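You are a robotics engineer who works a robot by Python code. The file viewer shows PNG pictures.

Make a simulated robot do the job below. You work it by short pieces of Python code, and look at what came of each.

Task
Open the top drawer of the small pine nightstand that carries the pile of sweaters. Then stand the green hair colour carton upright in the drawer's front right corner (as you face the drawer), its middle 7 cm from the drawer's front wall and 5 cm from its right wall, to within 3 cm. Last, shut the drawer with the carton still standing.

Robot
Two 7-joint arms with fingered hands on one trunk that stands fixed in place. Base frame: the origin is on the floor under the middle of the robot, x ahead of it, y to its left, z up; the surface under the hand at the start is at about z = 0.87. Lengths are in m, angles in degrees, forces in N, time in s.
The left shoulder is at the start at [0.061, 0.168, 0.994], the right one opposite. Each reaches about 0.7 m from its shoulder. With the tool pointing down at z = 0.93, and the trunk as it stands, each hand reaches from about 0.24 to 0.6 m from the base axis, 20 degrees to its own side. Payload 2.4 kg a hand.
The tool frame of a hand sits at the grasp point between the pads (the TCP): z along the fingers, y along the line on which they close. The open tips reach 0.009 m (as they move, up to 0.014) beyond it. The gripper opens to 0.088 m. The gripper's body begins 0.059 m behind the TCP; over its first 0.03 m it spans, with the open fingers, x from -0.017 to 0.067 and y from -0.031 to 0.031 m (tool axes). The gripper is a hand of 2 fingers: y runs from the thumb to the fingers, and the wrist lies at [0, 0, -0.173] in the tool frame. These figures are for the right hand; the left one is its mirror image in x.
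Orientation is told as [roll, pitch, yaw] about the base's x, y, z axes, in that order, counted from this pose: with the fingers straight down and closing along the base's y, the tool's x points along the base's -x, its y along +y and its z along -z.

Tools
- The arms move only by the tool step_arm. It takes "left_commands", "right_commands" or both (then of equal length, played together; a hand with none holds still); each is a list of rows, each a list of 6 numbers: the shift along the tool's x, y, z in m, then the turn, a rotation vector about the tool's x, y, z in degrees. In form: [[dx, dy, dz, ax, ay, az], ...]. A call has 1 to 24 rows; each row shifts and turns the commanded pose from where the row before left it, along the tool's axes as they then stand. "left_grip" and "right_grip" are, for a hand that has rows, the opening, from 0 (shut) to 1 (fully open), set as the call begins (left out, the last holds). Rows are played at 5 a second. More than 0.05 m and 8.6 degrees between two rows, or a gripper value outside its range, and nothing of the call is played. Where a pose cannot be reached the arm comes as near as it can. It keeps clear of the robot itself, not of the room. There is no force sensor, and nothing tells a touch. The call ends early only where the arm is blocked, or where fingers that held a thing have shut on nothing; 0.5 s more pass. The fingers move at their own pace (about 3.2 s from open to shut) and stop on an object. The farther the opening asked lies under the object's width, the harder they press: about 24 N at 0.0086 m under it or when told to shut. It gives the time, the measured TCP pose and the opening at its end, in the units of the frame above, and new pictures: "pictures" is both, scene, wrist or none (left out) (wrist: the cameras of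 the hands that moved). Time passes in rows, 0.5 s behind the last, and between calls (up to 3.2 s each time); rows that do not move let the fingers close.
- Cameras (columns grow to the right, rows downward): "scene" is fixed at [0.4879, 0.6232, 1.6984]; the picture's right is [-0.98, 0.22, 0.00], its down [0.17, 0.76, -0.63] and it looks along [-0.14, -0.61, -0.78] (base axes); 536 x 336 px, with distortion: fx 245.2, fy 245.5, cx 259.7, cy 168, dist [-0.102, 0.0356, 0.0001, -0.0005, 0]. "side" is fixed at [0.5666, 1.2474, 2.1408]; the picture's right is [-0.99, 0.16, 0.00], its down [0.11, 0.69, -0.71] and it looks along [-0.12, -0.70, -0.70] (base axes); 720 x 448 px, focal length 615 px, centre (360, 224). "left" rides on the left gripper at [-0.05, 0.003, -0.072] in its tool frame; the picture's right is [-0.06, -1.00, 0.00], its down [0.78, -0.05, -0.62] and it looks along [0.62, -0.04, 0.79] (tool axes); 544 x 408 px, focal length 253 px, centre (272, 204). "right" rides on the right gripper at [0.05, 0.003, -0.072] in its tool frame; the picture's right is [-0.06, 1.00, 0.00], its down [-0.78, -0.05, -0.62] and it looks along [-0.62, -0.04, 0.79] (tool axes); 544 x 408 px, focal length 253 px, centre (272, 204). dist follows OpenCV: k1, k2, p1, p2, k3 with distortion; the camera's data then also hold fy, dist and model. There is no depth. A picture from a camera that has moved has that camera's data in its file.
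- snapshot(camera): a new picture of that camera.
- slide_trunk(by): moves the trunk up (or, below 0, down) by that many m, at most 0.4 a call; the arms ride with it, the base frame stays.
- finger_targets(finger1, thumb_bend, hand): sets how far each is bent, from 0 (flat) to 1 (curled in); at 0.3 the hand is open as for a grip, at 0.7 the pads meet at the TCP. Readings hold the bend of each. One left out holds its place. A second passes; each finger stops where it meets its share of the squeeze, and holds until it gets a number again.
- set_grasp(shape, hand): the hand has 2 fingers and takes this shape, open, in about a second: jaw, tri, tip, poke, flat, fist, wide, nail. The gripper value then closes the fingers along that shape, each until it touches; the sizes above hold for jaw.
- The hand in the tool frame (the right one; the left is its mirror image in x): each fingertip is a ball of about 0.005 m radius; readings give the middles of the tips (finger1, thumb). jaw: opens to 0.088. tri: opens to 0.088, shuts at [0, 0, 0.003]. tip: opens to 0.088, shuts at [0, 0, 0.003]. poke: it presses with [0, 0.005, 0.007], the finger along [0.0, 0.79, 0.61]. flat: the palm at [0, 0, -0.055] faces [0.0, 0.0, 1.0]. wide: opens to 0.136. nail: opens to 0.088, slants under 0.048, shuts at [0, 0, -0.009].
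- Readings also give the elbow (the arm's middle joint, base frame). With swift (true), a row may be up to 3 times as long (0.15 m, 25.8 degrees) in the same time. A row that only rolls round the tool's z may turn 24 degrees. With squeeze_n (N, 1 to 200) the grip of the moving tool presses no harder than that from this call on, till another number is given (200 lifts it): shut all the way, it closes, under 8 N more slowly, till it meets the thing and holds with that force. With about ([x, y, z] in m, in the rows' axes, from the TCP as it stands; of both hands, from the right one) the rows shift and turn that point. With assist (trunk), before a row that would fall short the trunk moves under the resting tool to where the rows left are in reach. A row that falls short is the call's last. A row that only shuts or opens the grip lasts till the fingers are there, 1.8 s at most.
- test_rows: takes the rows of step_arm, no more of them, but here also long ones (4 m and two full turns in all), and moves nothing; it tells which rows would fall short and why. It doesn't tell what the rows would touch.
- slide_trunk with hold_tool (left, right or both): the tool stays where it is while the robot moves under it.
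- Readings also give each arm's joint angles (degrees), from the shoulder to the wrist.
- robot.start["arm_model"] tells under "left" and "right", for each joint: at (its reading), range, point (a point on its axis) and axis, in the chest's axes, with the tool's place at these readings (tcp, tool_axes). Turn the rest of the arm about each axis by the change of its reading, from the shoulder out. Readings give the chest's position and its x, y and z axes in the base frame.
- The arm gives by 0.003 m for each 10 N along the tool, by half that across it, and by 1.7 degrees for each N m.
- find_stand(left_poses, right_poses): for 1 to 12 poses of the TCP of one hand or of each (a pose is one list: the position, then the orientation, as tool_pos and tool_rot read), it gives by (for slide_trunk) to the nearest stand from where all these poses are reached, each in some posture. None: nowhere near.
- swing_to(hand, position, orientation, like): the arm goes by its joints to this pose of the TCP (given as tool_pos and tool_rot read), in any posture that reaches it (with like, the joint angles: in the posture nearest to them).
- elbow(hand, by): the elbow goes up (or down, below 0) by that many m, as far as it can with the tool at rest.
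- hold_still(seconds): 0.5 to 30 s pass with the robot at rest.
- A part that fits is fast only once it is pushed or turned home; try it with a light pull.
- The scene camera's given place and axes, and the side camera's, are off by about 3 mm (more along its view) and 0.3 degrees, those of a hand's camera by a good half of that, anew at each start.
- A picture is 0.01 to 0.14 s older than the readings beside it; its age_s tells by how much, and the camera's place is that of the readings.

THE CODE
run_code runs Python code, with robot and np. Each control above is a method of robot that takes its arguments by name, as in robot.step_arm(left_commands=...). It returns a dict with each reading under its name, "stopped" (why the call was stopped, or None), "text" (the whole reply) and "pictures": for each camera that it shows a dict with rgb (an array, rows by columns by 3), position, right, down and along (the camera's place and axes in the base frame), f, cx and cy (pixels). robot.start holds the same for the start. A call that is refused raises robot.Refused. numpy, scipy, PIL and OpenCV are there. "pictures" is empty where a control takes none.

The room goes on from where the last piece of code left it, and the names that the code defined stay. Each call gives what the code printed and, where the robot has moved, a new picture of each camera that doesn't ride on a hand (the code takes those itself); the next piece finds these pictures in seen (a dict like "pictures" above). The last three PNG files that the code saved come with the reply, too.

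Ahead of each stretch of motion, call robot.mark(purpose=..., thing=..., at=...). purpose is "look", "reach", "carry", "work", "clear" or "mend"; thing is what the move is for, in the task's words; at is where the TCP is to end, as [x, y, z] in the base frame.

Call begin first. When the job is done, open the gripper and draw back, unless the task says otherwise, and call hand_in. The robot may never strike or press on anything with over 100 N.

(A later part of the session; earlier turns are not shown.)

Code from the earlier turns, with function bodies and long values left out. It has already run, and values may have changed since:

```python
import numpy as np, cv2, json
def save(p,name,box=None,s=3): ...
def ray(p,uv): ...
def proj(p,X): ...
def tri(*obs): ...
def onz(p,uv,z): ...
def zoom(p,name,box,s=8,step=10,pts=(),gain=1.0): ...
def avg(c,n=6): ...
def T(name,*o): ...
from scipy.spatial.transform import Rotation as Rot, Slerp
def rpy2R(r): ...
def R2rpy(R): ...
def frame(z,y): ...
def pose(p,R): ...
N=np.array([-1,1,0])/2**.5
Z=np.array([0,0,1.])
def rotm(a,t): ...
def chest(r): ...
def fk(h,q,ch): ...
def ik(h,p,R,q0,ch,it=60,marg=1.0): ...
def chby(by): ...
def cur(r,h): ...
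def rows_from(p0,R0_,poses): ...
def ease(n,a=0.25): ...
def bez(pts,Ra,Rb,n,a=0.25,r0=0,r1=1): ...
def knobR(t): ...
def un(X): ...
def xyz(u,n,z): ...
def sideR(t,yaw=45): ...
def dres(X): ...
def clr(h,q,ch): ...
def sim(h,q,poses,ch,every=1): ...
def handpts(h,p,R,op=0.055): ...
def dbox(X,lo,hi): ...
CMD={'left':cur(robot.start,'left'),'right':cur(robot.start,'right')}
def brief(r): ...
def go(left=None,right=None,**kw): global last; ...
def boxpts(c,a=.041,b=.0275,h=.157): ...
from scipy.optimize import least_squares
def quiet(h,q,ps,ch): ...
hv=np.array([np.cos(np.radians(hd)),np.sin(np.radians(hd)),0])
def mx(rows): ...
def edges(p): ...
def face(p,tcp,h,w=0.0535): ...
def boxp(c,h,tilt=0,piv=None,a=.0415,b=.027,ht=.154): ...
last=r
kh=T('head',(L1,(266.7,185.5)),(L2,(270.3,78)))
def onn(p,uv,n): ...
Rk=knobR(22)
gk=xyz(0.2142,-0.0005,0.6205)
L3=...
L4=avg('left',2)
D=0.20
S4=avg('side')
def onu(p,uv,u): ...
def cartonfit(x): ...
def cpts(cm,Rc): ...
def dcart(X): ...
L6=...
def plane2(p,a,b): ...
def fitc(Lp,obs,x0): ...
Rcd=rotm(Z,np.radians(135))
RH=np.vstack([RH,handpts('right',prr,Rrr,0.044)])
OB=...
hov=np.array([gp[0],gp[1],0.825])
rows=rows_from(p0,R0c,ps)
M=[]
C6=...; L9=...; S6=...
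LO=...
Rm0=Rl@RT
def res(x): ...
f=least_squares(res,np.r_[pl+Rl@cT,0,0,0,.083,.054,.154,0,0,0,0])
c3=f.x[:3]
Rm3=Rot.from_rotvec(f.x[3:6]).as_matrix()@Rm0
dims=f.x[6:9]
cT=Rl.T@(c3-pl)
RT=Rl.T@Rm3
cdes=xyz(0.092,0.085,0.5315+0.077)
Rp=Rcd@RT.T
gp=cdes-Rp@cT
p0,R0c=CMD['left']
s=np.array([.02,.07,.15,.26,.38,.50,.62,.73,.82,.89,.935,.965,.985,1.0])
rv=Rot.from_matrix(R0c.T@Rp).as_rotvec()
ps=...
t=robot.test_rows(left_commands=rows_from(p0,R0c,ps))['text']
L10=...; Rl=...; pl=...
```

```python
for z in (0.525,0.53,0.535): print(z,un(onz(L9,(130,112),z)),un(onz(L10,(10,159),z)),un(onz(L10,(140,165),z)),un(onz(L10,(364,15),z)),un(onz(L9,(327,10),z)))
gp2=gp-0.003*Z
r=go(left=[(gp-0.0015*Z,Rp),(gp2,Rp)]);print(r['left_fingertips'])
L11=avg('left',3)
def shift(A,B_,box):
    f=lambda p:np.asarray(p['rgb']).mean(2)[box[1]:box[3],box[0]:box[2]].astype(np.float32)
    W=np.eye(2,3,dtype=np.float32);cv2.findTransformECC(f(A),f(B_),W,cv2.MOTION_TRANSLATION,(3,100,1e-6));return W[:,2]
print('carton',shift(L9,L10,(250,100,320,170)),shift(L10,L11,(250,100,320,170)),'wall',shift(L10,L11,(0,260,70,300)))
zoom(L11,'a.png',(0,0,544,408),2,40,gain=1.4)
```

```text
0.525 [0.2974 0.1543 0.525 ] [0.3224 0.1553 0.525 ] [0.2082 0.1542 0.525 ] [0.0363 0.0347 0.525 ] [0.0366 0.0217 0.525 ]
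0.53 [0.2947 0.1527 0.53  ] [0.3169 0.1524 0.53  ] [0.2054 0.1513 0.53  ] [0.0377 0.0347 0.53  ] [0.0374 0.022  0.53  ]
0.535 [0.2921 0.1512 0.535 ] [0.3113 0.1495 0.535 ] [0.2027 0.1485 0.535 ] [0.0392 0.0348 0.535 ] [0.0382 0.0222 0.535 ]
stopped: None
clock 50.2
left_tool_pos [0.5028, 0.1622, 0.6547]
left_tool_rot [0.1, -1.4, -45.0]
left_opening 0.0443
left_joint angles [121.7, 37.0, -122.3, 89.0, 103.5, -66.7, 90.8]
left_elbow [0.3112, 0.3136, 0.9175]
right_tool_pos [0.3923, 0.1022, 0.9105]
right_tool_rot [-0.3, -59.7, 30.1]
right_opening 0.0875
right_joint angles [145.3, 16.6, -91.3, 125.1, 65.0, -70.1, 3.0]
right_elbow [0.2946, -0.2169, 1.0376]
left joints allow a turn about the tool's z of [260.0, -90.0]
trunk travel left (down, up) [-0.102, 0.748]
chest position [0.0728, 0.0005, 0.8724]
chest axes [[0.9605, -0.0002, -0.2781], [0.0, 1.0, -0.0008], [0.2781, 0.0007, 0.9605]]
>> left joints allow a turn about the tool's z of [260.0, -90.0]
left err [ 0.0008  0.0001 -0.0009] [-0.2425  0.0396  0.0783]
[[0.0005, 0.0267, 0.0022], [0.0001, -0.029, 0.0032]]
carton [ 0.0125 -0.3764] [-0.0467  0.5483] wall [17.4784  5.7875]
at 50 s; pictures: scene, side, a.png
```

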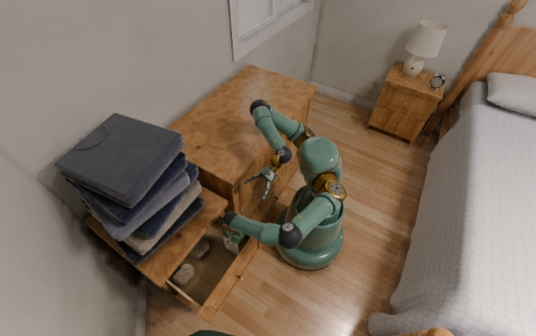

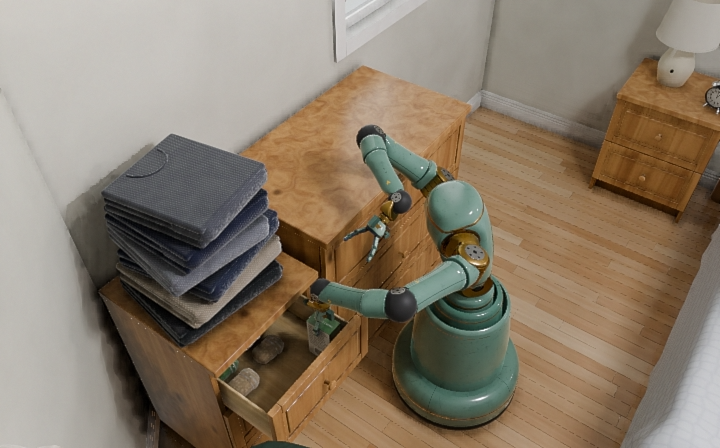

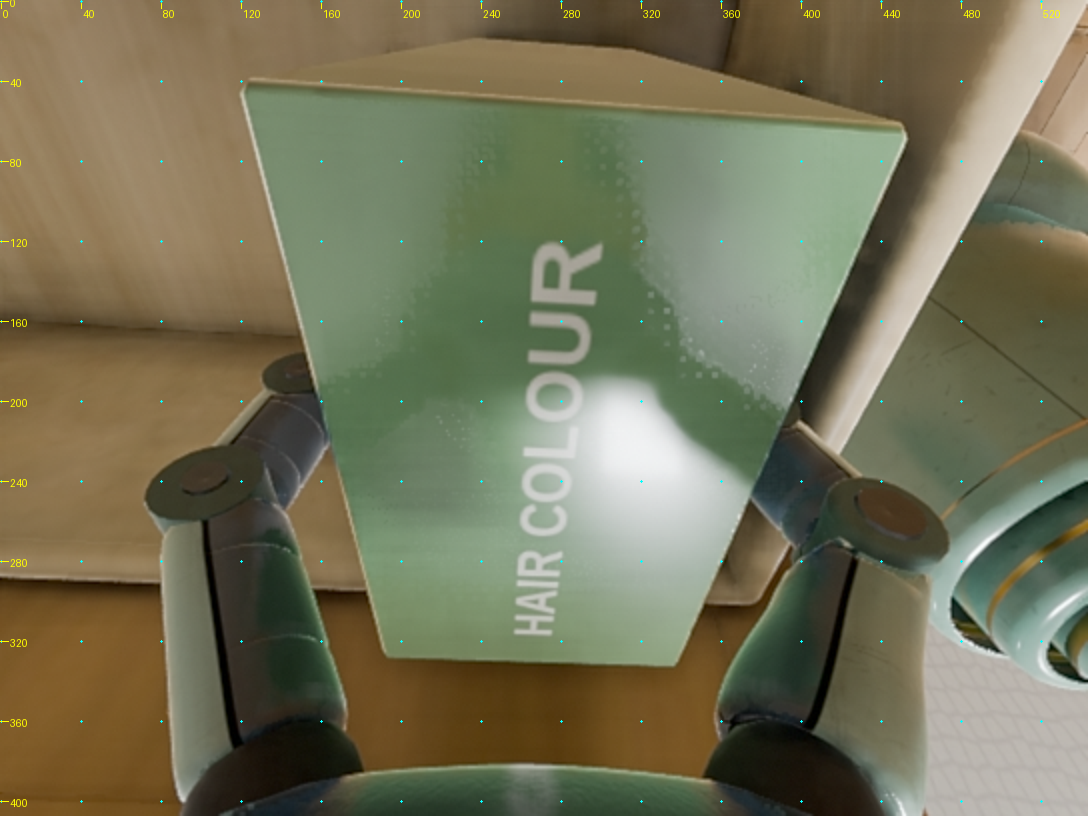

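```python
gp3=gp2-0.002*Z
r=go(left=[(gp3,Rp)]);print(r['left_fingertips'])
L12=avg('left',3);print('carton',shift(L11,L12,(250,100,320,170)))
robot.mark(purpose='clear',thing='green hair colour carton',at=[float(a) for a in gp3+0.12*Z])
r=go(left=[(gp3,Rp)],left_grip=0.77);print(r['left_fingertips'])
L13=avg('left',3);print('carton',shift(L12,L13,(250,100,320,170)))
zoom(L12,'a.png',(0,0,544,408),2,40,gain=1.4);zoom(L13,'b.png',(0,0,544,408),2,40,gain=1.4)
```

```text
stopped: None
clock 50.7
left_tool_pos [0.5047, 0.1627, 0.6531]
left_tool_rot [0.1, -1.4, -45.0]
left_opening 0.0443
left_joint angles [121.5, 37.1, -122.3, 88.9, 103.4, -66.5, 90.7]
left_elbow [0.3121, 0.3102, 0.9156]
right_tool_pos [0.3923, 0.1023, 0.9105]
right_tool_rot [-0.3, -59.7, 30.1]
right_opening 0.0875
right_joint angles [145.3, 16.6, -91.3, 125.1, 65.0, -70.1, 3.0]
right_elbow [0.2946, -0.2169, 1.0376]
left joints allow a turn about the tool's z of [260.0, -90.0]
trunk travel left (down, up) [-0.102, 0.748]
chest position [0.0728, 0.0005, 0.8724]
chest axes [[0.9605, -0.0002, -0.2781], [0.0, 1.0, -0.0008], [0.2781, 0.0007, 0.9605]]
>> left joints allow a turn about the tool's z of [260.0, -90.0]
left err [ 0.0027  0.0006 -0.0005] [-0.2425  0.0396  0.0783]
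[[0.0005, 0.0267, 0.0022], [0.0001, -0.029, 0.0032]]
carton [ 0.0232 -0.8904]
stopped: None
clock 52.1
left_tool_pos [0.5045, 0.1627, 0.6536]
left_tool_rot [0.1, -1.4, -45.0]
left_opening 0.0674
left_joint angles [121.5, 37.1, -122.3, 88.9, 103.4, -66.5, 90.7]
left_elbow [0.3121, 0.3102, 0.9156]
right_tool_pos [0.3923, 0.1022, 0.9105]
right_tool_rot [-0.2, -59.7, 30.1]
right_opening 0.0875
right_joint angles [145.3, 16.6, -91.3, 125.1, 65.0, -70.1, 3.0]
right_elbow [0.2946, -0.2169, 1.0376]
left joints allow a turn about the tool's z of [260.0, -90.0]
trunk travel left (down, up) [-0.102, 0.748]
chest position [0.0726, 0.0004, 0.8724]
chest axes [[0.9606, -0.0002, -0.2779], [0.0, 1.0, -0.0007], [0.2779, 0.0007, 0.9606]]
>> left joints allow a turn about the tool's z of [260.0, -90.0]
left err [0.0025 0.0006 0.    ] [-0.2425  0.0396  0.0783]
[[-0.0005, 0.0385, 0.0043], [0.0, -0.0403, 0.0029]]
carton [-0.1665 -1.7762]
at 52 s; pictures: scene, side, a.png, b.png
```

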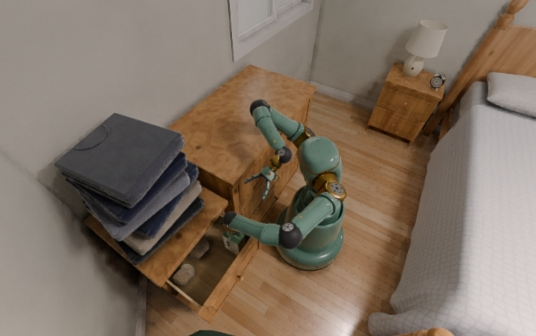

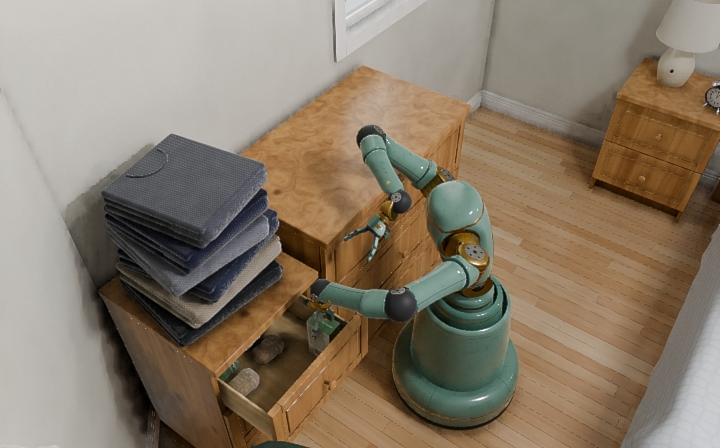

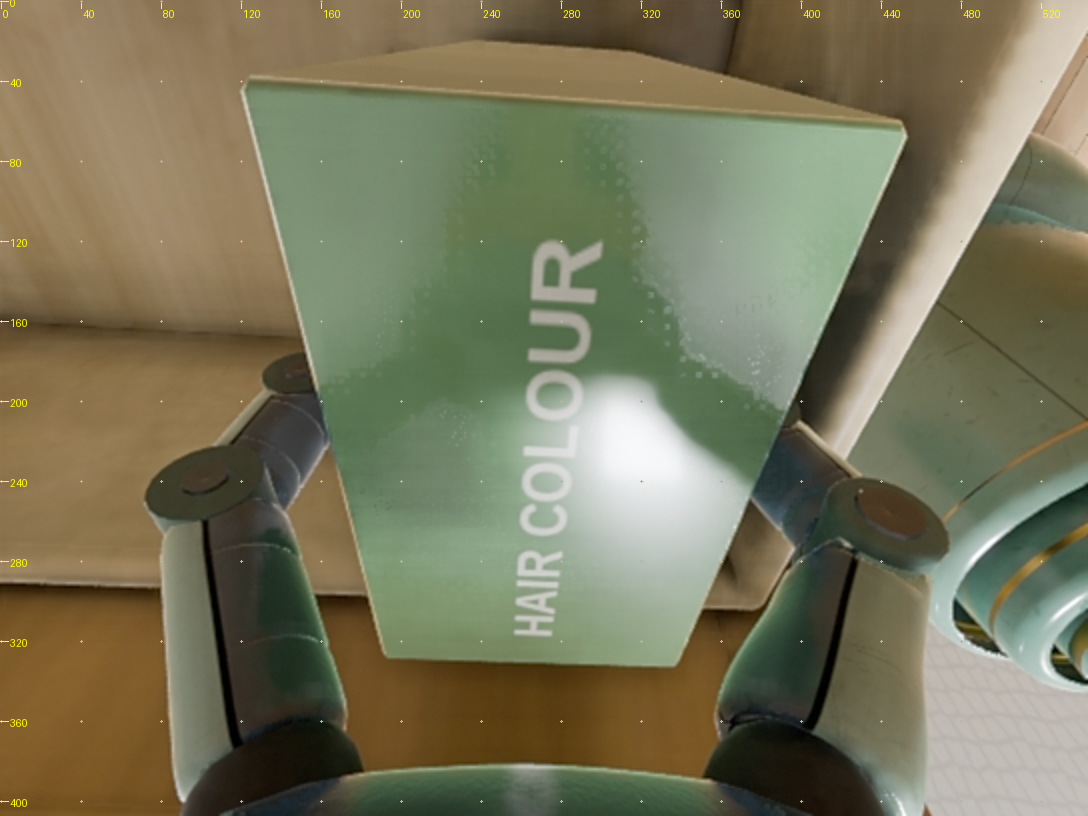

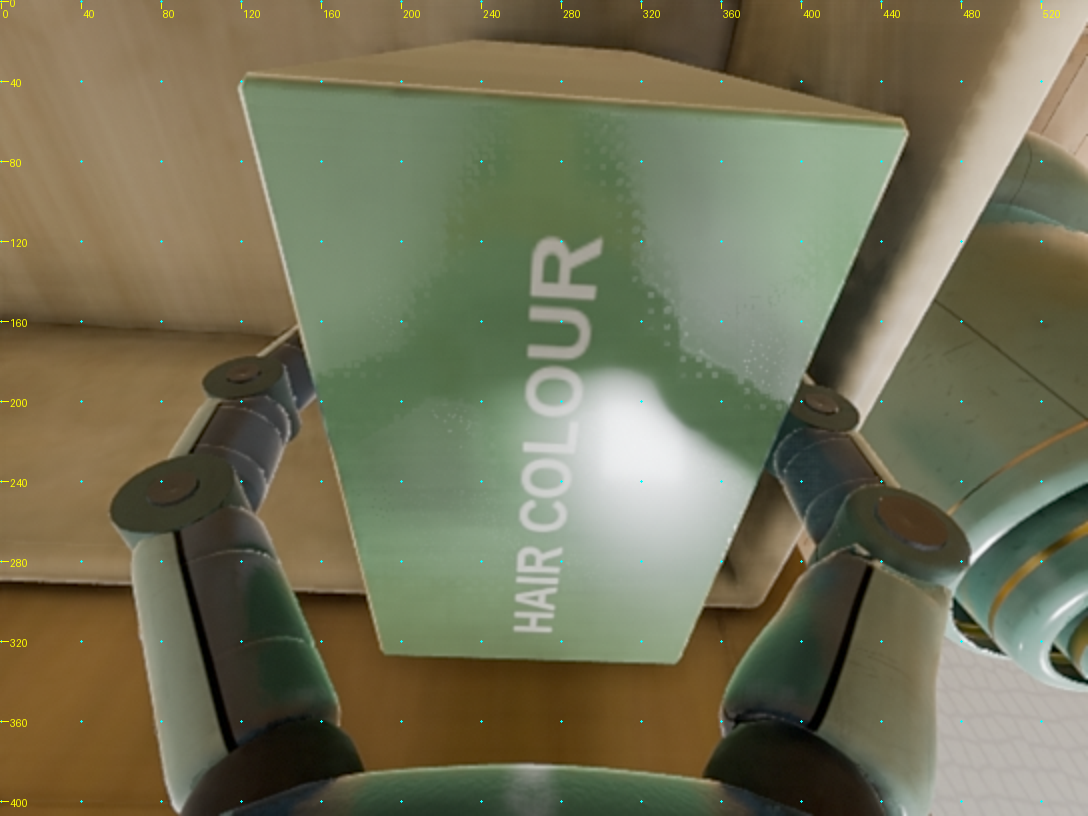

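```python
zt=0.527+0.154
top=[un(onz(L13,uv,zt)) for uv in [(120,37.5),(455,61),(190.5,326),(340,331)]];print(np.array(top),np.mean(top,0))
print('right wall',un(onz(L13,(368,15),0.527)),'front wall',un(onz(L13,(100,165),0.527)))
from scipy.interpolate import CubicSpline
def spl(pts,Ra,Rb,n,a=0.2,r0=0,r1=1):
    pts=np.array(pts,float);t=np.r_[0,np.cumsum(np.linalg.norm(np.diff(pts,axis=0),axis=1))];cs=CubicSpline(t/t[-1],pts,bc_type='natural')
    rv=Rot.from_matrix(Ra.T@Rb).as_rotvec()
    return [(cs(e),Ra@Rot.from_rotvec(rv*np.clip((e-r0)/(r1-r0),0,1)).as_matrix()) for e in ease(n,a)]
p0,R0c=CMD['left'];gk2=gk+(D-0.001)*N
ps=spl([p0,p0+0.045*Z,xyz(0.105,0.11,0.755),xyz(0.15,0.19,0.775),xyz(0.195,0.255,0.71),xyz(0.2135,0.245,0.638),gk2],R0c,Rk,24,0.2,0.12,0.85)
sim('left',last['left_joint angles'],ps,chest(last),3)
OB['carton']=([0.067,0.04,0.527],[0.121,0.126,0.682]);OB['knob']=([0.199,0.18,0.605],[0.229,0.213,0.635])
OB['front']=([0.01,0.164,0.5],[0.42,0.182,0.728])
M=[]
for p,R in ps:
    pts=list(handpts('left',p,R,0.034))+[p+R@np.array([x,y,-0.035]) for x in(-.012,.012) for y in(-.058,.058)]+list(handpts('left',p,R,0.045))
    d={k:round(float(min(dbox(X,*b) for X in pts)),3) for k,b in OB.items()};M.append(min(d.values()));print(un(p).round(3),d)
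rows=rows_from(p0,R0c,ps);print(mx(rows));print(robot.test_rows(left_commands=rows)['text'])
```

```text
[[0.1191 0.042  0.681 ]
 [0.0683 0.042  0.681 ]
 [0.1196 0.1252 0.681 ]
 [0.0676 0.1254 0.681 ]] [0.0936 0.0837 0.681 ]
right wall [0.0368 0.0345 0.527 ] front wall [0.2414 0.1527 0.527 ]
[0.502 0.162 0.658] [ 122.   37. -122.   88.  104.  -67.   90.] 0.0 elb [0.314 0.311 0.916] clr 0.14
[0.502 0.162 0.697] [ 126.   38. -120.   89.  107.  -72.   89.] 0.0 elb [0.308 0.314 0.934] clr 0.14
[0.495 0.188 0.755] [ 134.   50. -117.   97.  107.  -70.   86.] 0.0 elb [0.263 0.361 0.946] clr 0.196
[0.479 0.245 0.778] [ 137.   69. -115.  103.  107.  -65.   76.] 0.0 elb [0.198 0.411 0.92 ] clr 0.284
[0.463 0.307 0.762] [ 134.   85. -115.  103.  114.  -57.   57.] 0.0 elb [0.137 0.435 0.88 ] clr 0.368
[0.456 0.351 0.714] [ 127.   91. -121.   95.  138.  -45.   24.] 0.0 elb [0.11  0.439 0.861] clr 0.368
[0.469 0.364 0.65 ] [ 123.   93. -127.   96.  153.  -37.    6.] 0.0592 elb [0.099 0.439 0.854] clr 0.368
[0.5   0.337 0.623] [ 40.  69. -39.  74. 151. -45.  -4.] 0.0 elb [0.153 0.414 0.773] clr 0.368
[0.51  0.327 0.621] [ 42.  67. -41.  73. 149. -43.  -2.] 0.0 elb [0.161 0.41  0.767] clr 0.368
[0.092 0.088 0.658] {'front': 0.035, 'fwall': 0.055, 'rwall': 0.005, 'top': 0.026, 'dresser': 0.086, 'carton': 0.005, 'knob': 0.103}
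[0.092 0.087 0.667] {'front': 0.036, 'fwall': 0.055, 'rwall': 0.005, 'top': 0.025, 'dresser': 0.085, 'carton': 0.005, 'knob': 0.105}
[0.091 0.087 0.68 ] {'front': 0.037, 'fwall': 0.057, 'rwall': 0.015, 'top': 0.025, 'dresser': 0.085, 'carton': 0.004, 'knob': 0.109}
[0.092 0.088 0.697] {'front': 0.045, 'fwall': 0.063, 'rwall': 0.032, 'top': 0.026, 'dresser': 0.086, 'carton': 0.008, 'knob': 0.115}
[0.094 0.092 0.719] {'front': 0.055, 'fwall': 0.073, 'rwall': 0.053, 'top': 0.042, 'dresser': 0.092, 'carton': 0.028, 'knob': 0.123}
[0.099 0.099 0.739] {'front': 0.054, 'fwall': 0.084, 'rwall': 0.073, 'top': 0.068, 'dresser': 0.099, 'carton': 0.046, 'knob': 0.129}
[0.105 0.11  0.755] {'front': 0.047, 'fwall': 0.094, 'rwall': 0.09, 'top': 0.095, 'dresser': 0.111, 'carton': 0.062, 'knob': 0.134}
[0.114 0.126 0.768] {'front': 0.04, 'fwall': 0.101, 'rwall': 0.103, 'top': 0.115, 'dresser': 0.128, 'carton': 0.074, 'knob': 0.135}
[0.124 0.143 0.775] {'front': 0.036, 'fwall': 0.106, 'rwall': 0.112, 'top': 0.134, 'dresser': 0.149, 'carton': 0.084, 'knob': 0.134}
[0.135 0.163 0.778] {'front': 0.036, 'fwall': 0.108, 'rwall': 0.118, 'top': 0.153, 'dresser': 0.174, 'carton': 0.093, 'knob': 0.131}
[0.146 0.183 0.777] {'front': 0.035, 'fwall': 0.109, 'rwall': 0.124, 'top': 0.172, 'dresser': 0.198, 'carton': 0.102, 'knob': 0.128}
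[0.157 0.201 0.771] {'front': 0.037, 'fwall': 0.109, 'rwall': 0.129, 'top': 0.191, 'dresser': 0.22, 'carton': 0.107, 'knob': 0.122}
[0.167 0.218 0.762] {'front': 0.041, 'fwall': 0.108, 'rwall': 0.134, 'top': 0.207, 'dresser': 0.239, 'carton': 0.112, 'knob': 0.113}
[0.176 0.233 0.75 ] {'front': 0.043, 'fwall': 0.105, 'rwall': 0.138, 'top': 0.222, 'dresser': 0.257, 'carton': 0.116, 'knob': 0.102}
[0.185 0.245 0.733] {'front': 0.049, 'fwall': 0.102, 'rwall': 0.142, 'top': 0.234, 'dresser': 0.272, 'carton': 0.119, 'knob': 0.09}
[0.193 0.254 0.714] {'front': 0.057, 'fwall': 0.097, 'rwall': 0.144, 'top': 0.243, 'dresser': 0.284, 'carton': 0.122, 'knob': 0.076}
[0.201 0.259 0.692] {'front': 0.063, 'fwall': 0.09, 'rwall': 0.145, 'top': 0.25, 'dresser': 0.293, 'carton': 0.125, 'knob': 0.061}
[0.207 0.259 0.67 ] {'front': 0.063, 'fwall': 0.083, 'rwall': 0.146, 'top': 0.253, 'dresser': 0.297, 'carton': 0.126, 'knob': 0.049}
[0.211 0.253 0.65 ] {'front': 0.058, 'fwall': 0.075, 'rwall': 0.145, 'top': 0.252, 'dresser': 0.296, 'carton': 0.123, 'knob': 0.039}
[0.214 0.241 0.635] {'front': 0.046, 'fwall': 0.063, 'rwall': 0.142, 'top': 0.245, 'dresser': 0.289, 'carton': 0.113, 'knob': 0.025}
[0.215 0.226 0.627] {'front': 0.031, 'fwall': 0.048, 'rwall': 0.136, 'top': 0.233, 'dresser': 0.278, 'carton': 0.1, 'knob': 0.018}
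[0.215 0.212 0.623] {'front': 0.018, 'fwall': 0.035, 'rwall': 0.132, 'top': 0.222, 'dresser': 0.269, 'carton': 0.088, 'knob': 0.018}
[0.214 0.203 0.621] {'front': 0.008, 'fwall': 0.025, 'rwall': 0.13, 'top': 0.214, 'dresser': 0.263, 'carton': 0.08, 'knob': 0.019}
[0.214 0.198 0.621] {'front': 0.004, 'fwall': 0.021, 'rwall': 0.129, 'top': 0.211, 'dresser': 0.259, 'carton': 0.077, 'knob': 0.019}
(np.float64(0.023668912088549373), np.float64(4.541229826830572))
every row is in reach
left fingertips at the last pose, as now bent (base frame): [[0.541, 0.352, 0.618], [0.485, 0.296, 0.618]]
at 52 s; pictures: scene, side
```

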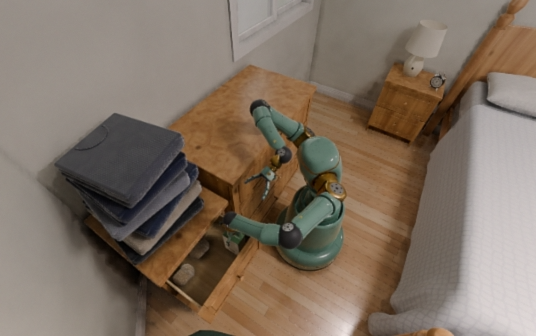

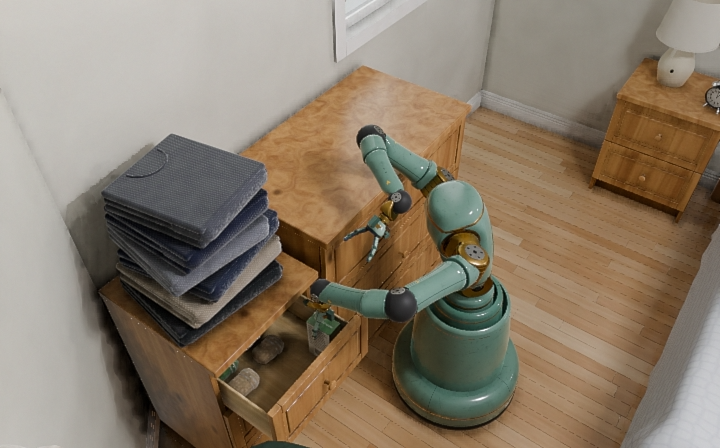

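```python
for tl,r0,r1 in ((32,0.2,1.0),(32,0.3,0.97),(36,0.3,0.97)):
    Rk2=knobR(tl);gk2=xyz(0.2142,D+0.0,0.6215)
    ps=spl([p0,p0+0.045*Z,xyz(0.108,0.11,0.755),xyz(0.16,0.185,0.772),xyz(0.203,0.24,0.71),xyz(0.214,0.233,0.645),gk2],R0c,Rk2,24,0.2,r0,r1)
    print(tl,r0,r1);sim('left',last['left_joint angles'],ps+[(gk2-d*N,Rk2) for d in (0.05,0.1,0.15,0.203)],chest(last),2)
    rows=rows_from(p0,R0c,ps);print(mx(rows));print(robot.test_rows(left_commands=rows)['text'])
```

```text
32 0.2 1.0
[0.502 0.162 0.658] [ 122.   37. -122.   88.  104.  -67.   90.] 0.0 elb [0.314 0.311 0.916] clr 0.14
[0.502 0.161 0.678] [ 124.   37. -121.   89.  105.  -70.   90.] 0.0 elb [0.311 0.313 0.926] clr 0.139
[0.501 0.166 0.715] [ 128.   38. -120.   89.  108.  -74.   89.] 0.0 elb [0.303 0.317 0.941] clr 0.145
[0.498 0.184 0.75 ] [ 133.   44. -118.   91.  109.  -76.   86.] 0.0 elb [0.283 0.338 0.952] clr 0.176
[0.492 0.217 0.771] [ 136.   54. -117.   95.  109.  -75.   81.] 0.0 elb [0.251 0.371 0.948] clr 0.226
[0.485 0.258 0.776] [ 137.   64. -116.   97.  108.  -72.   74.] 0.0 elb [0.215 0.4   0.931] clr 0.28
[0.478 0.298 0.765] [ 136.   73. -116.   97.  109.  -68.   65.] 0.0 elb [0.183 0.42  0.908] clr 0.331
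[0.474 0.33  0.74 ] [ 132.   80. -117.   95.  113.  -61.   54.] 0.0 elb [0.158 0.43  0.888] clr 0.368
[0.473 0.35  0.704] [ 125.   83. -118.   91.  122.  -51.   39.] 0.0 elb [0.146 0.433 0.874] clr 0.368
[0.478 0.356 0.663] [ 116.   82. -120.   86.  140.  -42.   20.] 0.0 elb [0.152 0.432 0.865] clr 0.368
[0.494 0.344 0.634] [ 105.   77. -117.   81.  161.  -36.    1.] 0.0 elb [0.173 0.426 0.853] clr 0.368
[0.506 0.331 0.624] [ 87.  74. -99.  78. 162. -36.  -3.] 0.0 elb [0.18  0.421 0.832] clr 0.368
[0.544 0.293 0.622] [ 87.  66. -97.  75. 159. -32.   2.] 0.0 elb [0.214 0.404 0.821] clr 0.368
[0.615 0.222 0.622] [ 91.  48. -99.  61. 157. -30.  10.] 0.0 elb [0.281 0.351 0.81 ] clr 0.301
[0.653 0.184 0.622] [ 91.  36. -99.  46. 157. -32.  11.] 0.0 elb [0.314 0.304 0.802] clr 0.266
(np.float64(0.02147599277987368), np.float64(3.5230199111942))
every row is in reach
left fingertips at the last pose, as now bent (base frame): [[0.54, 0.353, 0.618], [0.483, 0.297, 0.618]]
32 0.3 0.97
[0.502 0.162 0.658] [ 122.   37. -122.   88.  104.  -67.   90.] 0.0 elb [0.314 0.311 0.916] clr 0.14
[0.502 0.161 0.678] [ 124.   37. -121.   89.  105.  -70.   90.] 0.0 elb [0.311 0.313 0.926] clr 0.139
[0.501 0.166 0.715] [ 128.   38. -120.   89.  108.  -74.   89.] 0.0 elb [0.303 0.317 0.941] clr 0.145
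[0.498 0.184 0.75 ] [ 133.   41. -119.   89.  110.  -79.   86.] 0.0 elb [0.29  0.328 0.954] clr 0.17
[0.492 0.217 0.771] [ 136.   49. -118.   91.  110.  -80.   81.] 0.0 elb [0.264 0.356 0.955] clr 0.215
[0.485 0.258 0.776] [ 138.   61. -118.   95.  108.  -76.   75.] 0.0 elb [0.226 0.391 0.938] clr 0.271
[0.478 0.298 0.765] [ 137.   71. -117.   96.  108.  -71.   66.] 0.0 elb [0.19  0.415 0.914] clr 0.324
[0.474 0.33  0.74 ] [ 133.   79. -117.   95.  112.  -63.   55.] 0.0 elb [0.162 0.428 0.891] clr 0.368
[0.473 0.35  0.704] [ 126.   83. -119.   91.  121.  -52.   40.] 0.0 elb [0.147 0.433 0.875] clr 0.368
[0.478 0.356 0.663] [ 116.   82. -120.   86.  141.  -41.   19.] 0.0 elb [0.152 0.432 0.865] clr 0.368
[0.494 0.344 0.634] [  96.   78. -108.   80.  160.  -37.   -0.] 0.0 elb [0.169 0.426 0.845] clr 0.368
[0.506 0.331 0.624] [ 85.  75. -97.  78. 163. -36.  -4.] 0.0 elb [0.179 0.421 0.83 ] clr 0.368
[0.544 0.293 0.622] [ 88.  66. -98.  75. 160. -32.   2.] 0.0 elb [0.214 0.404 0.822] clr 0.368
[0.615 0.222 0.622] [  91.   48. -100.   61.  158.  -29.    9.] 0.0 elb [0.282 0.351 0.812] clr 0.301
[0.653 0.184 0.622] [  91.   36. -100.   46.  158.  -32.   10.] 0.0 elb [0.315 0.304 0.803] clr 0.266
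(np.float64(0.02147599277987368), np.float64(4.206590938739343))
every row is in reach
left fingertips at the last pose, as now bent (base frame): [[0.54, 0.352, 0.618], [0.484, 0.297, 0.618]]
36 0.3 0.97
[0.502 0.162 0.658] [ 122.   37. -122.   88.  104.  -67.   90.] 0.0 elb [0.314 0.311 0.916] clr 0.14
[0.502 0.161 0.678] [ 124.   37. -121.   89.  105.  -70.   90.] 0.0 elb [0.311 0.313 0.926] clr 0.139
[0.501 0.166 0.715] [ 128.   38. -120.   89.  108.  -74.   89.] 0.0 elb [0.303 0.317 0.941] clr 0.145
[0.498 0.184 0.75 ] [ 133.   41. -119.   89.  110.  -79.   86.] 0.0 elb [0.29  0.328 0.954] clr 0.17
[0.492 0.217 0.771] [ 136.   49. -118.   91.  110.  -80.   81.] 0.0 elb [0.264 0.356 0.955] clr 0.214
[0.485 0.258 0.776] [ 138.   60. -118.   94.  108.  -77.   75.] 0.0 elb [0.228 0.39  0.939] clr 0.269
[0.478 0.298 0.765] [ 137.   70. -117.   95.  108.  -72.   67.] 0.0 elb [0.194 0.414 0.916] clr 0.321
[0.474 0.33  0.74 ] [ 133.   78. -117.   94.  111.  -64.   56.] 0.0 elb [0.166 0.427 0.894] clr 0.366
[0.473 0.35  0.704] [ 127.   82. -119.   91.  119.  -54.   43.] 0.0 elb [0.151 0.432 0.877] clr 0.368
[0.478 0.356 0.663] [ 117.   81. -120.   86.  135.  -43.   25.] 0.0 elb [0.155 0.431 0.867] clr 0.368
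[0.494 0.344 0.634] [ 106.   77. -117.   81.  156.  -36.    5.] 0.0 elb [0.174 0.425 0.855] clr 0.368
[0.506 0.331 0.624] [  99.   74. -113.   79.  162.  -34.   -0.] 0.0 elb [0.187 0.42  0.845] clr 0.368
[0.544 0.293 0.622] [ 100.   65. -113.   75.  162.  -30.    3.] 0.0 elb [0.224 0.402 0.842] clr 0.365
[0.615 0.222 0.622] [  99.   46. -113.   61.  163.  -29.   10.] 0.0 elb [0.291 0.346 0.831] clr 0.297
[0.653 0.184 0.622] [  97.   34. -111.   46.  163.  -32.   12.] 0.0 elb [0.322 0.298 0.819] clr 0.261
(np.float64(0.021475992779873682), np.float64(3.910065451217163))
every row is in reach
left fingertips at the last pose, as now bent (base frame): [[0.539, 0.353, 0.618], [0.483, 0.297, 0.618]]
at 52 s; pictures: scene, side
```

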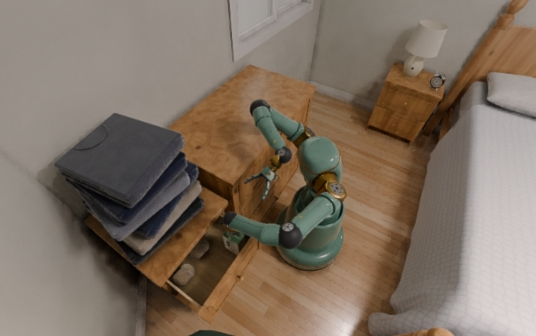

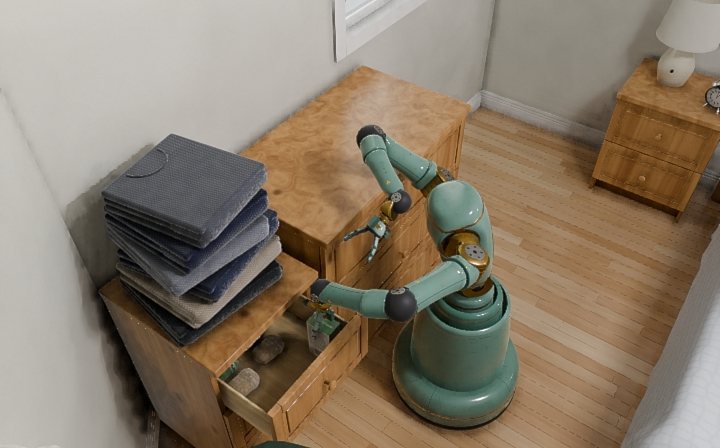

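```python
Rk2=knobR(33);gk2=xyz(0.2135,D+0.001,0.6215)
ps=spl([p0,p0+0.045*Z,xyz(0.108,0.11,0.755),xyz(0.16,0.187,0.773),xyz(0.203,0.245,0.71),xyz(0.2135,0.236,0.645),gk2],R0c,Rk2,24,0.2,0.15,0.97)
M=[]
for p,R in ps:
    pts=list(handpts('left',p,R,0.034))+[p+R@np.array([x,y,-0.035]) for x in(-.012,.012) for y in(-.058,.058)]+list(handpts('left',p,R,0.045))
    d={k:round(float(min(dbox(X,*b) for X in pts)),3) for k,b in OB.items()};k=min(d,key=d.get);M.append(d[k]);print(k,d[k],end='; ')
rows=rows_from(p0,R0c,ps);t=robot.test_rows(left_commands=rows)['text'];print(t)
if 'every row' in t and min(M[4:20])>0.017:
    robot.mark(purpose='reach',thing='knob of the top drawer',at=[float(a) for a in gk2])
    r=go(left=ps)
    L14=avg('left',3);S8=avg('side');C8=avg('scene')
    zoom(L14,'a.png',(0,0,544,408),2,40,pts=[kh+D*N,cur(r,'left')[0]])
    zoom(S8,'b.png',(200,250,400,448),5,20,gain=1.4)
```

```text
rwall 0.005; rwall 0.005; carton 0.004; carton 0.006; carton 0.025; carton 0.043; front 0.048; front 0.042; front 0.038; front 0.036; front 0.036; front 0.034; front 0.036; front 0.033; front 0.036; front 0.044; front 0.049; front 0.051; knob 0.039; knob 0.024; knob 0.019; front 0.017; front 0.009; front 0.005; every row is in reach
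left fingertips at the last pose, as now bent (base frame): [[0.539, 0.353, 0.618], [0.483, 0.298, 0.618]]
stopped: None
clock 57.2
left_tool_pos [0.5096, 0.3284, 0.6209]
left_tool_rot [0.5, -57.3, -45.2]
left_opening 0.0674
left_joint angles [91.6, 74.3, -104.9, 79.3, 164.8, -33.8, -4.6]
left_elbow [0.183, 0.4207, 0.838]
right_tool_pos [0.3922, 0.1025, 0.9106]
right_tool_rot [-0.3, -59.7, 30.1]
right_opening 0.0875
right_joint angles [145.2, 16.8, -91.4, 125.1, 64.9, -70.0, 3.0]
right_elbow [0.2981, -0.2168, 1.0361]
left joints allow a turn about the tool's z of [180.0, -170.0]
trunk travel left (down, up) [-0.102, 0.748]
chest position [0.0713, 0.0021, 0.8717]
chest axes [[0.9609, -0.0004, -0.2771], [0.0, 1.0, -0.0016], [0.2771, 0.0015, 0.9609]]
>> left joints allow a turn about the tool's z of [180.0, -170.0]
left err [ 0.0018  0.0003 -0.0006] [-0.0211 -0.4039  0.22  ]
at 57 s; pictures: scene, side, a.png, b.png
```

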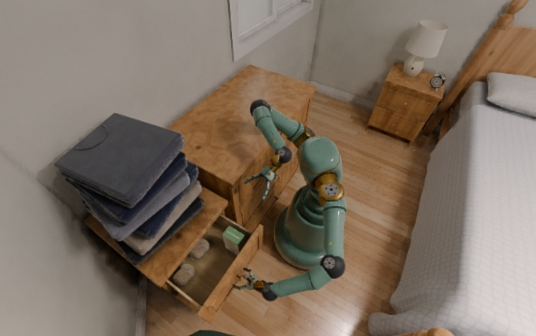

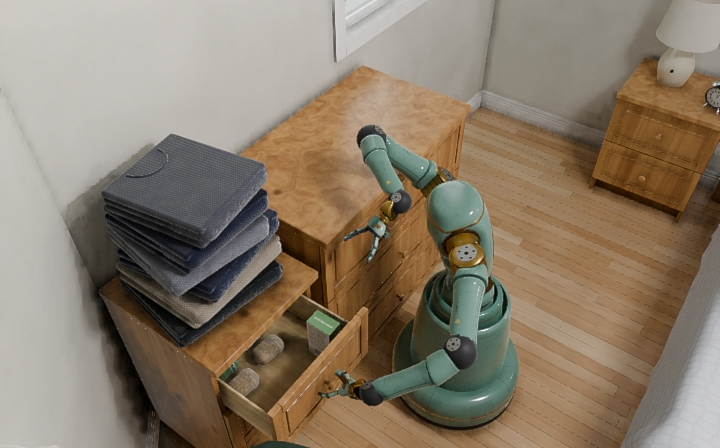

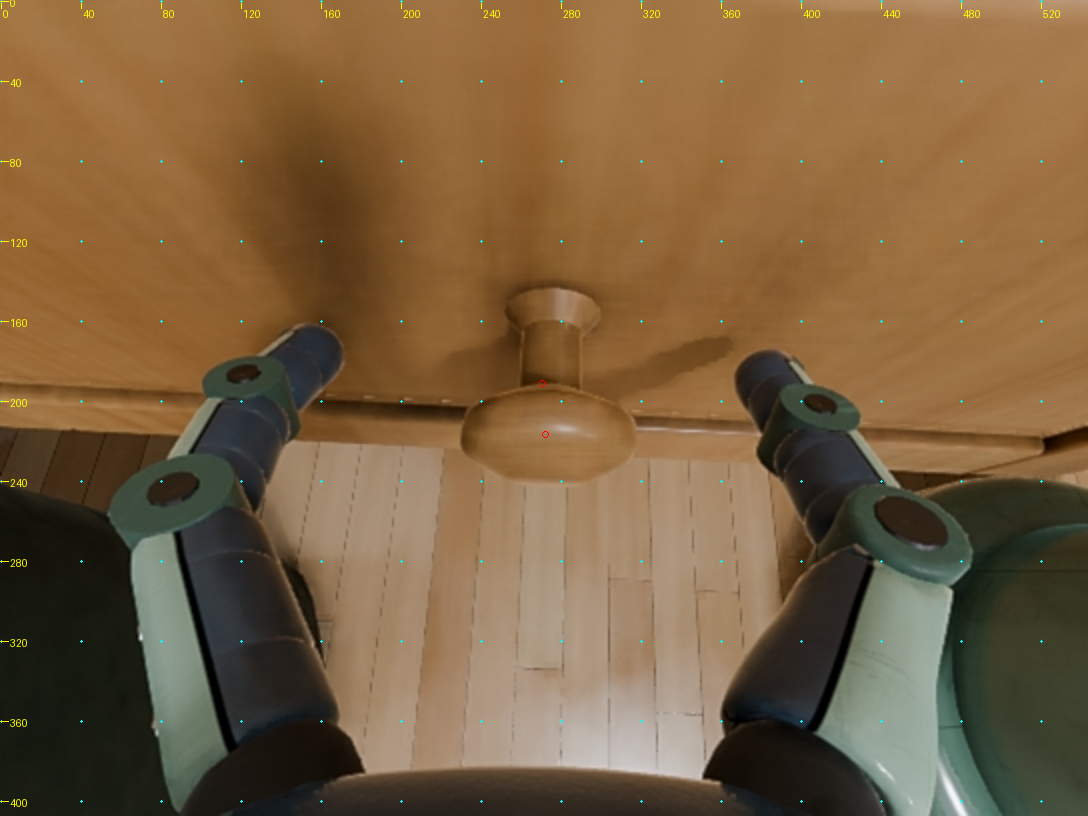

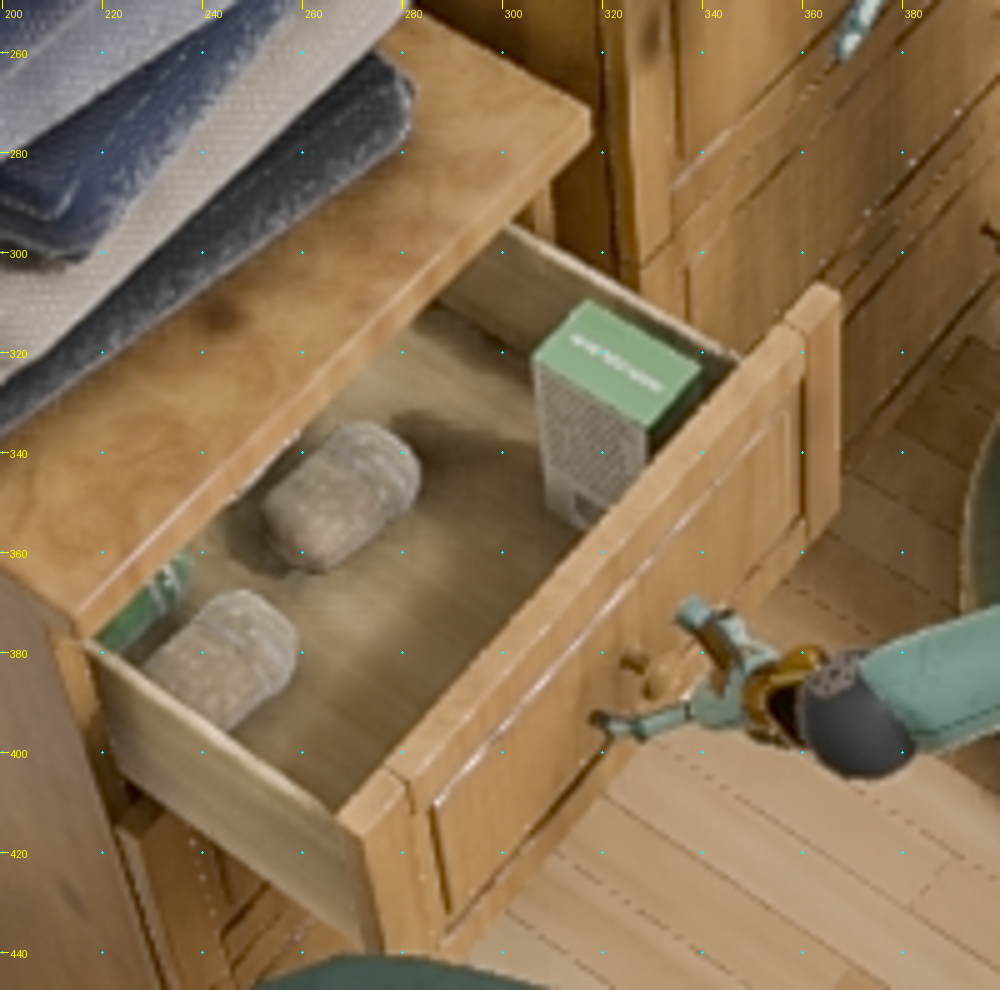

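```python
r=go(left=[(gk2,Rk2)],left_grip=0.0,squeeze_n=24);print(r['left_fingertips'])
L15=avg('left',2)
ps=bez([gk2,gk2-0.125*N],Rk2,Rk2,16,0.35)
t=robot.test_rows(left_commands=rows_from(gk2,Rk2,ps+[(gk2-0.208*N,Rk2)]))['text'];print(t)
if 'every row' in t and 0.004<r['left_opening']<0.03 and not r['stopped']:
    robot.mark(purpose='work',thing='top drawer of the nightstand',at=[float(a) for a in gk2-0.203*N])
    r=go(left=ps);print(r['left_fingertips'])
    L16=avg('left',3);S9=avg('side');C9=avg('scene')
    B=[xyz(0.0936+i*.026,0.0837-0.125+j*.0417,0.681) for i in(-1,1) for j in(-1,1)]
    zoom(L16,'a.png',(0,0,544,408),2,40,pts=[kh+(D-0.125)*N,cur(r,'left')[0]])
    zoom(S9,'b.png',(220,250,380,410),6,20,gain=1.4,pts=B);zoom(C9,'c.png',(170,185,270,285),9,20,gain=1.4,pts=B)
```

```text
stopped: None
clock 60.2
left_tool_pos [0.5112, 0.3254, 0.6217]
left_tool_rot [0.6, -57.2, -45.1]
left_opening 0.0132
left_joint angles [91.8, 74.2, -104.9, 79.6, 164.8, -33.1, -4.3]
left_elbow [0.1819, 0.4214, 0.8362]
right_tool_pos [0.3924, 0.102, 0.9106]
right_tool_rot [-0.3, -59.8, 30.0]
right_opening 0.0875
right_joint angles [145.3, 16.6, -91.4, 125.1, 64.9, -70.1, 3.0]
right_elbow [0.2952, -0.2179, 1.0371]
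left joints allow a turn about the tool's z of [180.0, -170.0]
trunk travel left (down, up) [-0.102, 0.748]
chest position [0.0725, 0.0001, 0.8739]
chest axes [[0.9608, -0.0007, -0.2774], [0.0005, 1.0, -0.0007], [0.2774, 0.0006, 0.9608]]
>> left joints allow a turn about the tool's z of [180.0, -170.0]
left err [ 0.0034 -0.0027  0.0002] [ 0.0887 -0.3719  0.4038]
[[0.0004, 0.0049, 0.0018], [0.0002, -0.0107, 0.0012]]
every row is in reach
left fingertips at the last pose, as now bent (base frame): [[0.661, 0.183, 0.62], [0.649, 0.173, 0.621]]
stopped: None
clock 63.7
left_tool_pos [0.5956, 0.2448, 0.6255]
left_tool_rot [0.5, -57.2, -45.1]
left_opening 0.0124
left_joint angles [83.6, 54.6, -86.5, 67.1, 140.3, -31.4, 18.9]
left_elbow [0.2553, 0.3717, 0.8056]
right_tool_pos [0.3922, 0.1026, 0.9104]
right_tool_rot [-0.1, -59.7, 30.0]
right_opening 0.0875
right_joint angles [144.9, 16.8, -91.6, 125.0, 64.6, -69.8, 2.9]
right_elbow [0.2936, -0.2216, 1.0366]
left joints allow a turn about the tool's z of [200.0, -160.0]
trunk travel left (down, up) [-0.102, 0.748]
chest position [0.0708, 0.0015, 0.874]
chest axes [[0.9615, -0.0003, -0.2748], [-0.0002, 1.0, -0.0017], [0.2748, 0.0016, 0.9615]]
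>> left joints allow a turn about the tool's z of [200.0, -160.0]
left err [-0.0006  0.0051  0.004 ] [ 0.0503 -0.3335  0.3198]
[[0.0, 0.0023, -0.0006], [-0.0001, -0.007, -0.0009]]
at 64 s; pictures: scene, side, a.png, b.png, c.png
```

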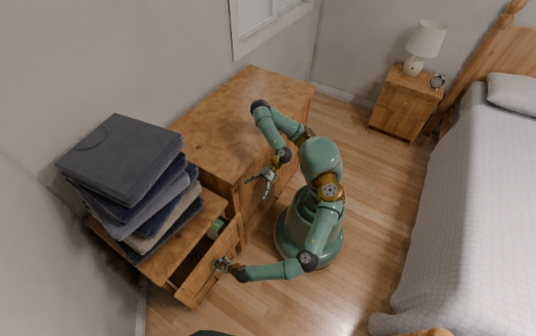

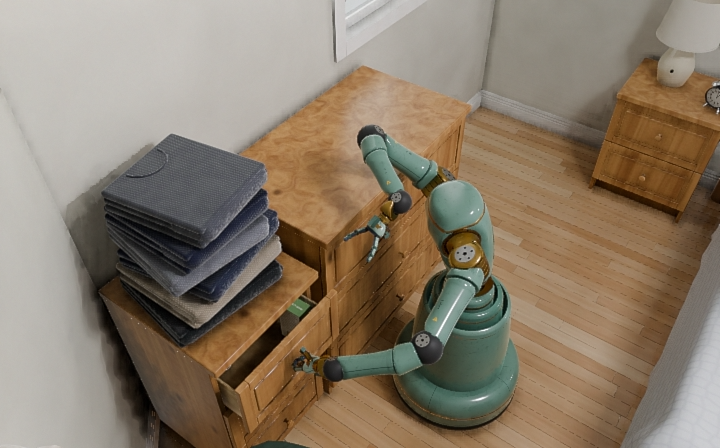

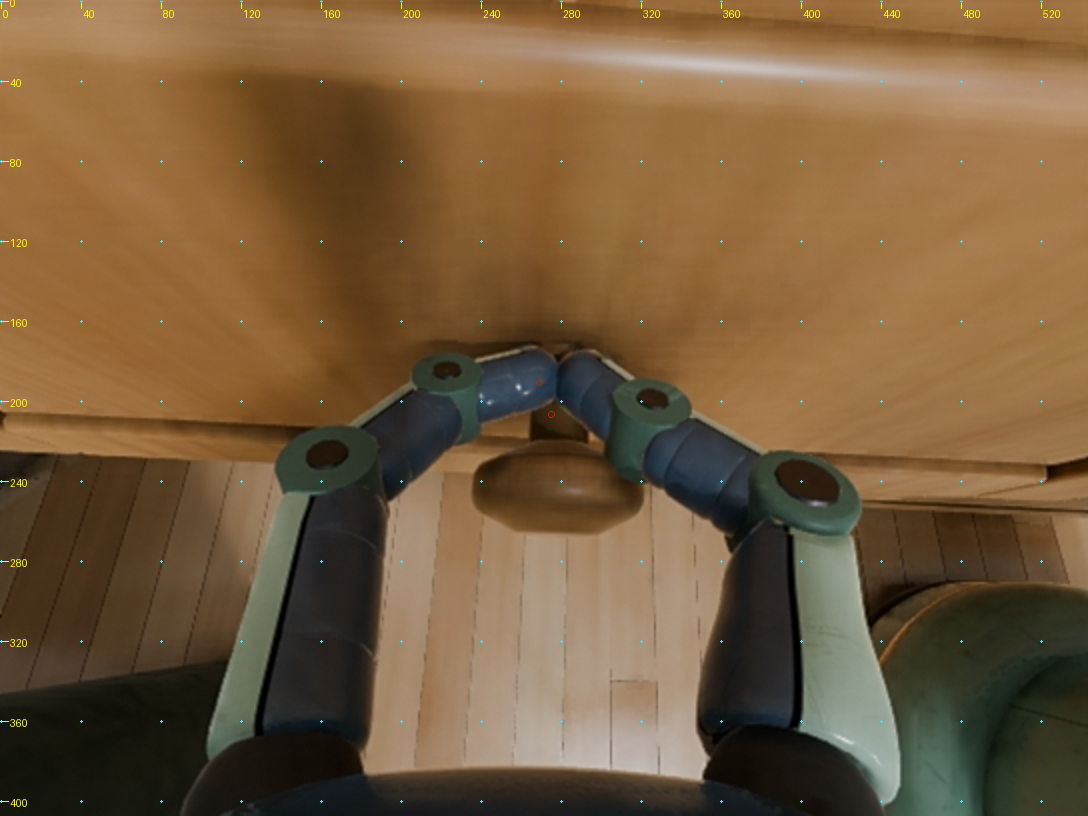

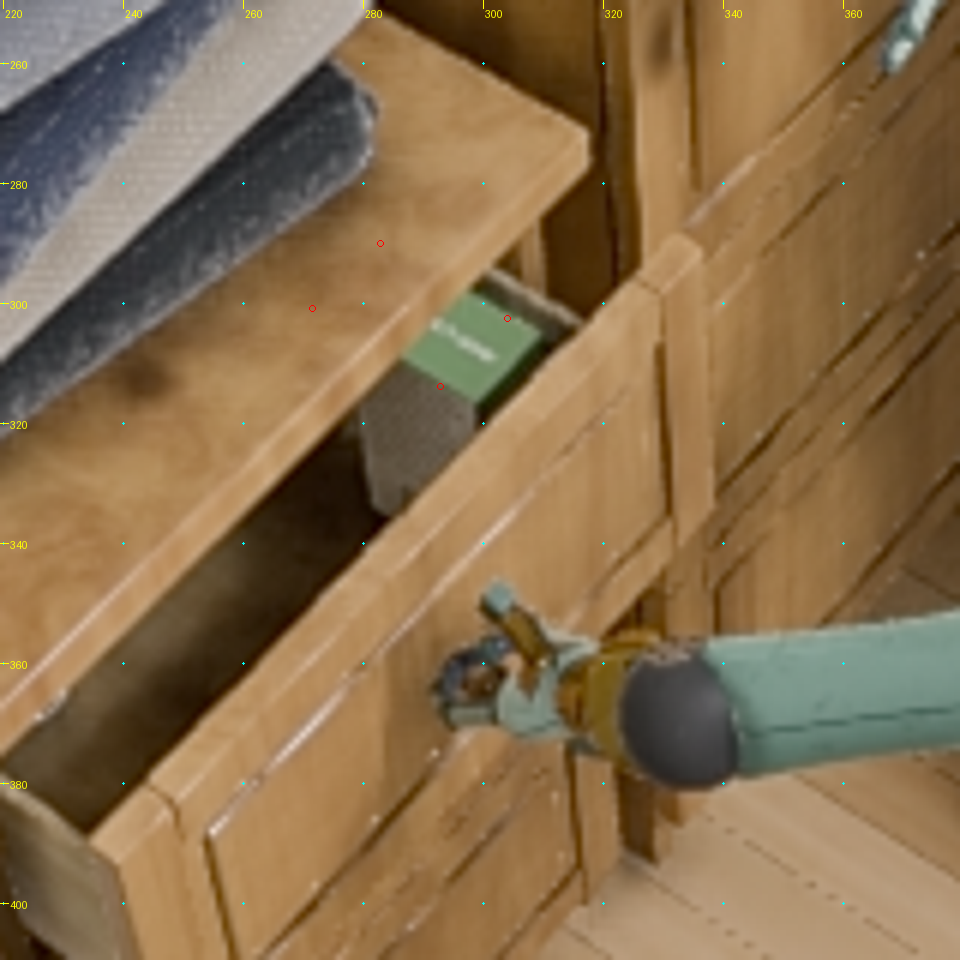

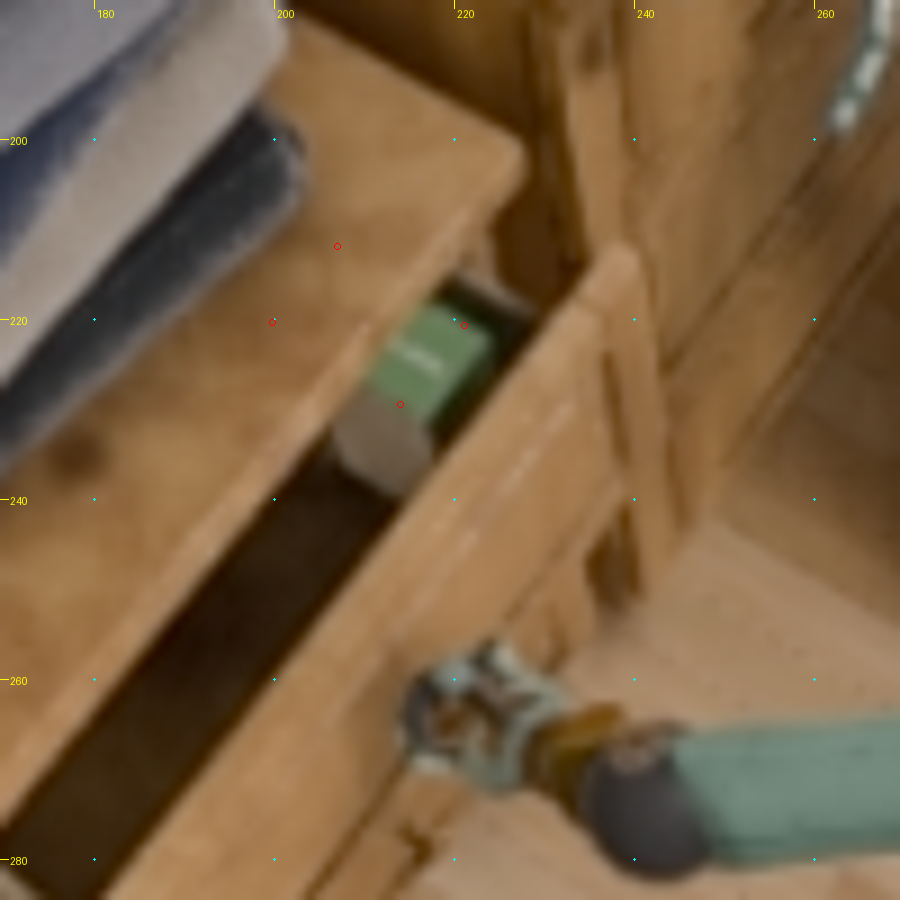

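```python
for nm,a_,b_,z in [('front R',(367.5,308.5),(336.5,291.3),0.727),('front L',(266.5,413),(234,389.5),0.727),('carton top',(339.7,322.7),(309.8,304.5),0.681),('carton top2',(328.8,335),(298.5,316.7),0.681),('carton bottom',(308.5,350),(281.5,333.5),0.527)]:
    print(nm,un(onz(S9,b_,z))-un(onz(S8,a_,z)))
for Lp,uv,wd in [(L3,(276.5,222),92),(L4,(276,227.5),92),(L14,(274,216.5),88),(L16,(278.5,243),86)]:
    print(un(onz(Lp,uv,0.62)),Lp['position'].round(4))
pl,Rl=cur(last,'left');print(un(pl),un(CMD['left'][0]),'cam corner',un(pl+Rl@[-0.067,0,-0.059]),un(pl+Rl@[-0.067,0,-0.089]))
```

```text
front R [ 0.0015 -0.111   0.    ]
front L [-0.0004 -0.1122  0.    ]
carton top [-0.0011 -0.1129  0.    ]
carton top2 [ 0.0007 -0.112  -0.    ]
carton bottom [ 0.002  -0.1086  0.    ]
[0.2141 0.0091 0.62  ] [0.6221 0.2212 0.6922]
[0.2142 0.0088 0.62  ] [0.6231 0.2198 0.6934]
[0.2135 0.2086 0.62  ] [0.4883 0.3528 0.7016]
[0.2127 0.0964 0.62  ] [0.5743 0.2683 0.7044]
[0.2167 0.08   0.6255] [0.2135 0.076  0.6215] cam corner [0.2162 0.0933 0.7138] [0.2159 0.1186 0.73  ]
at 64 s; pictures: none, as the robot has not moved
```

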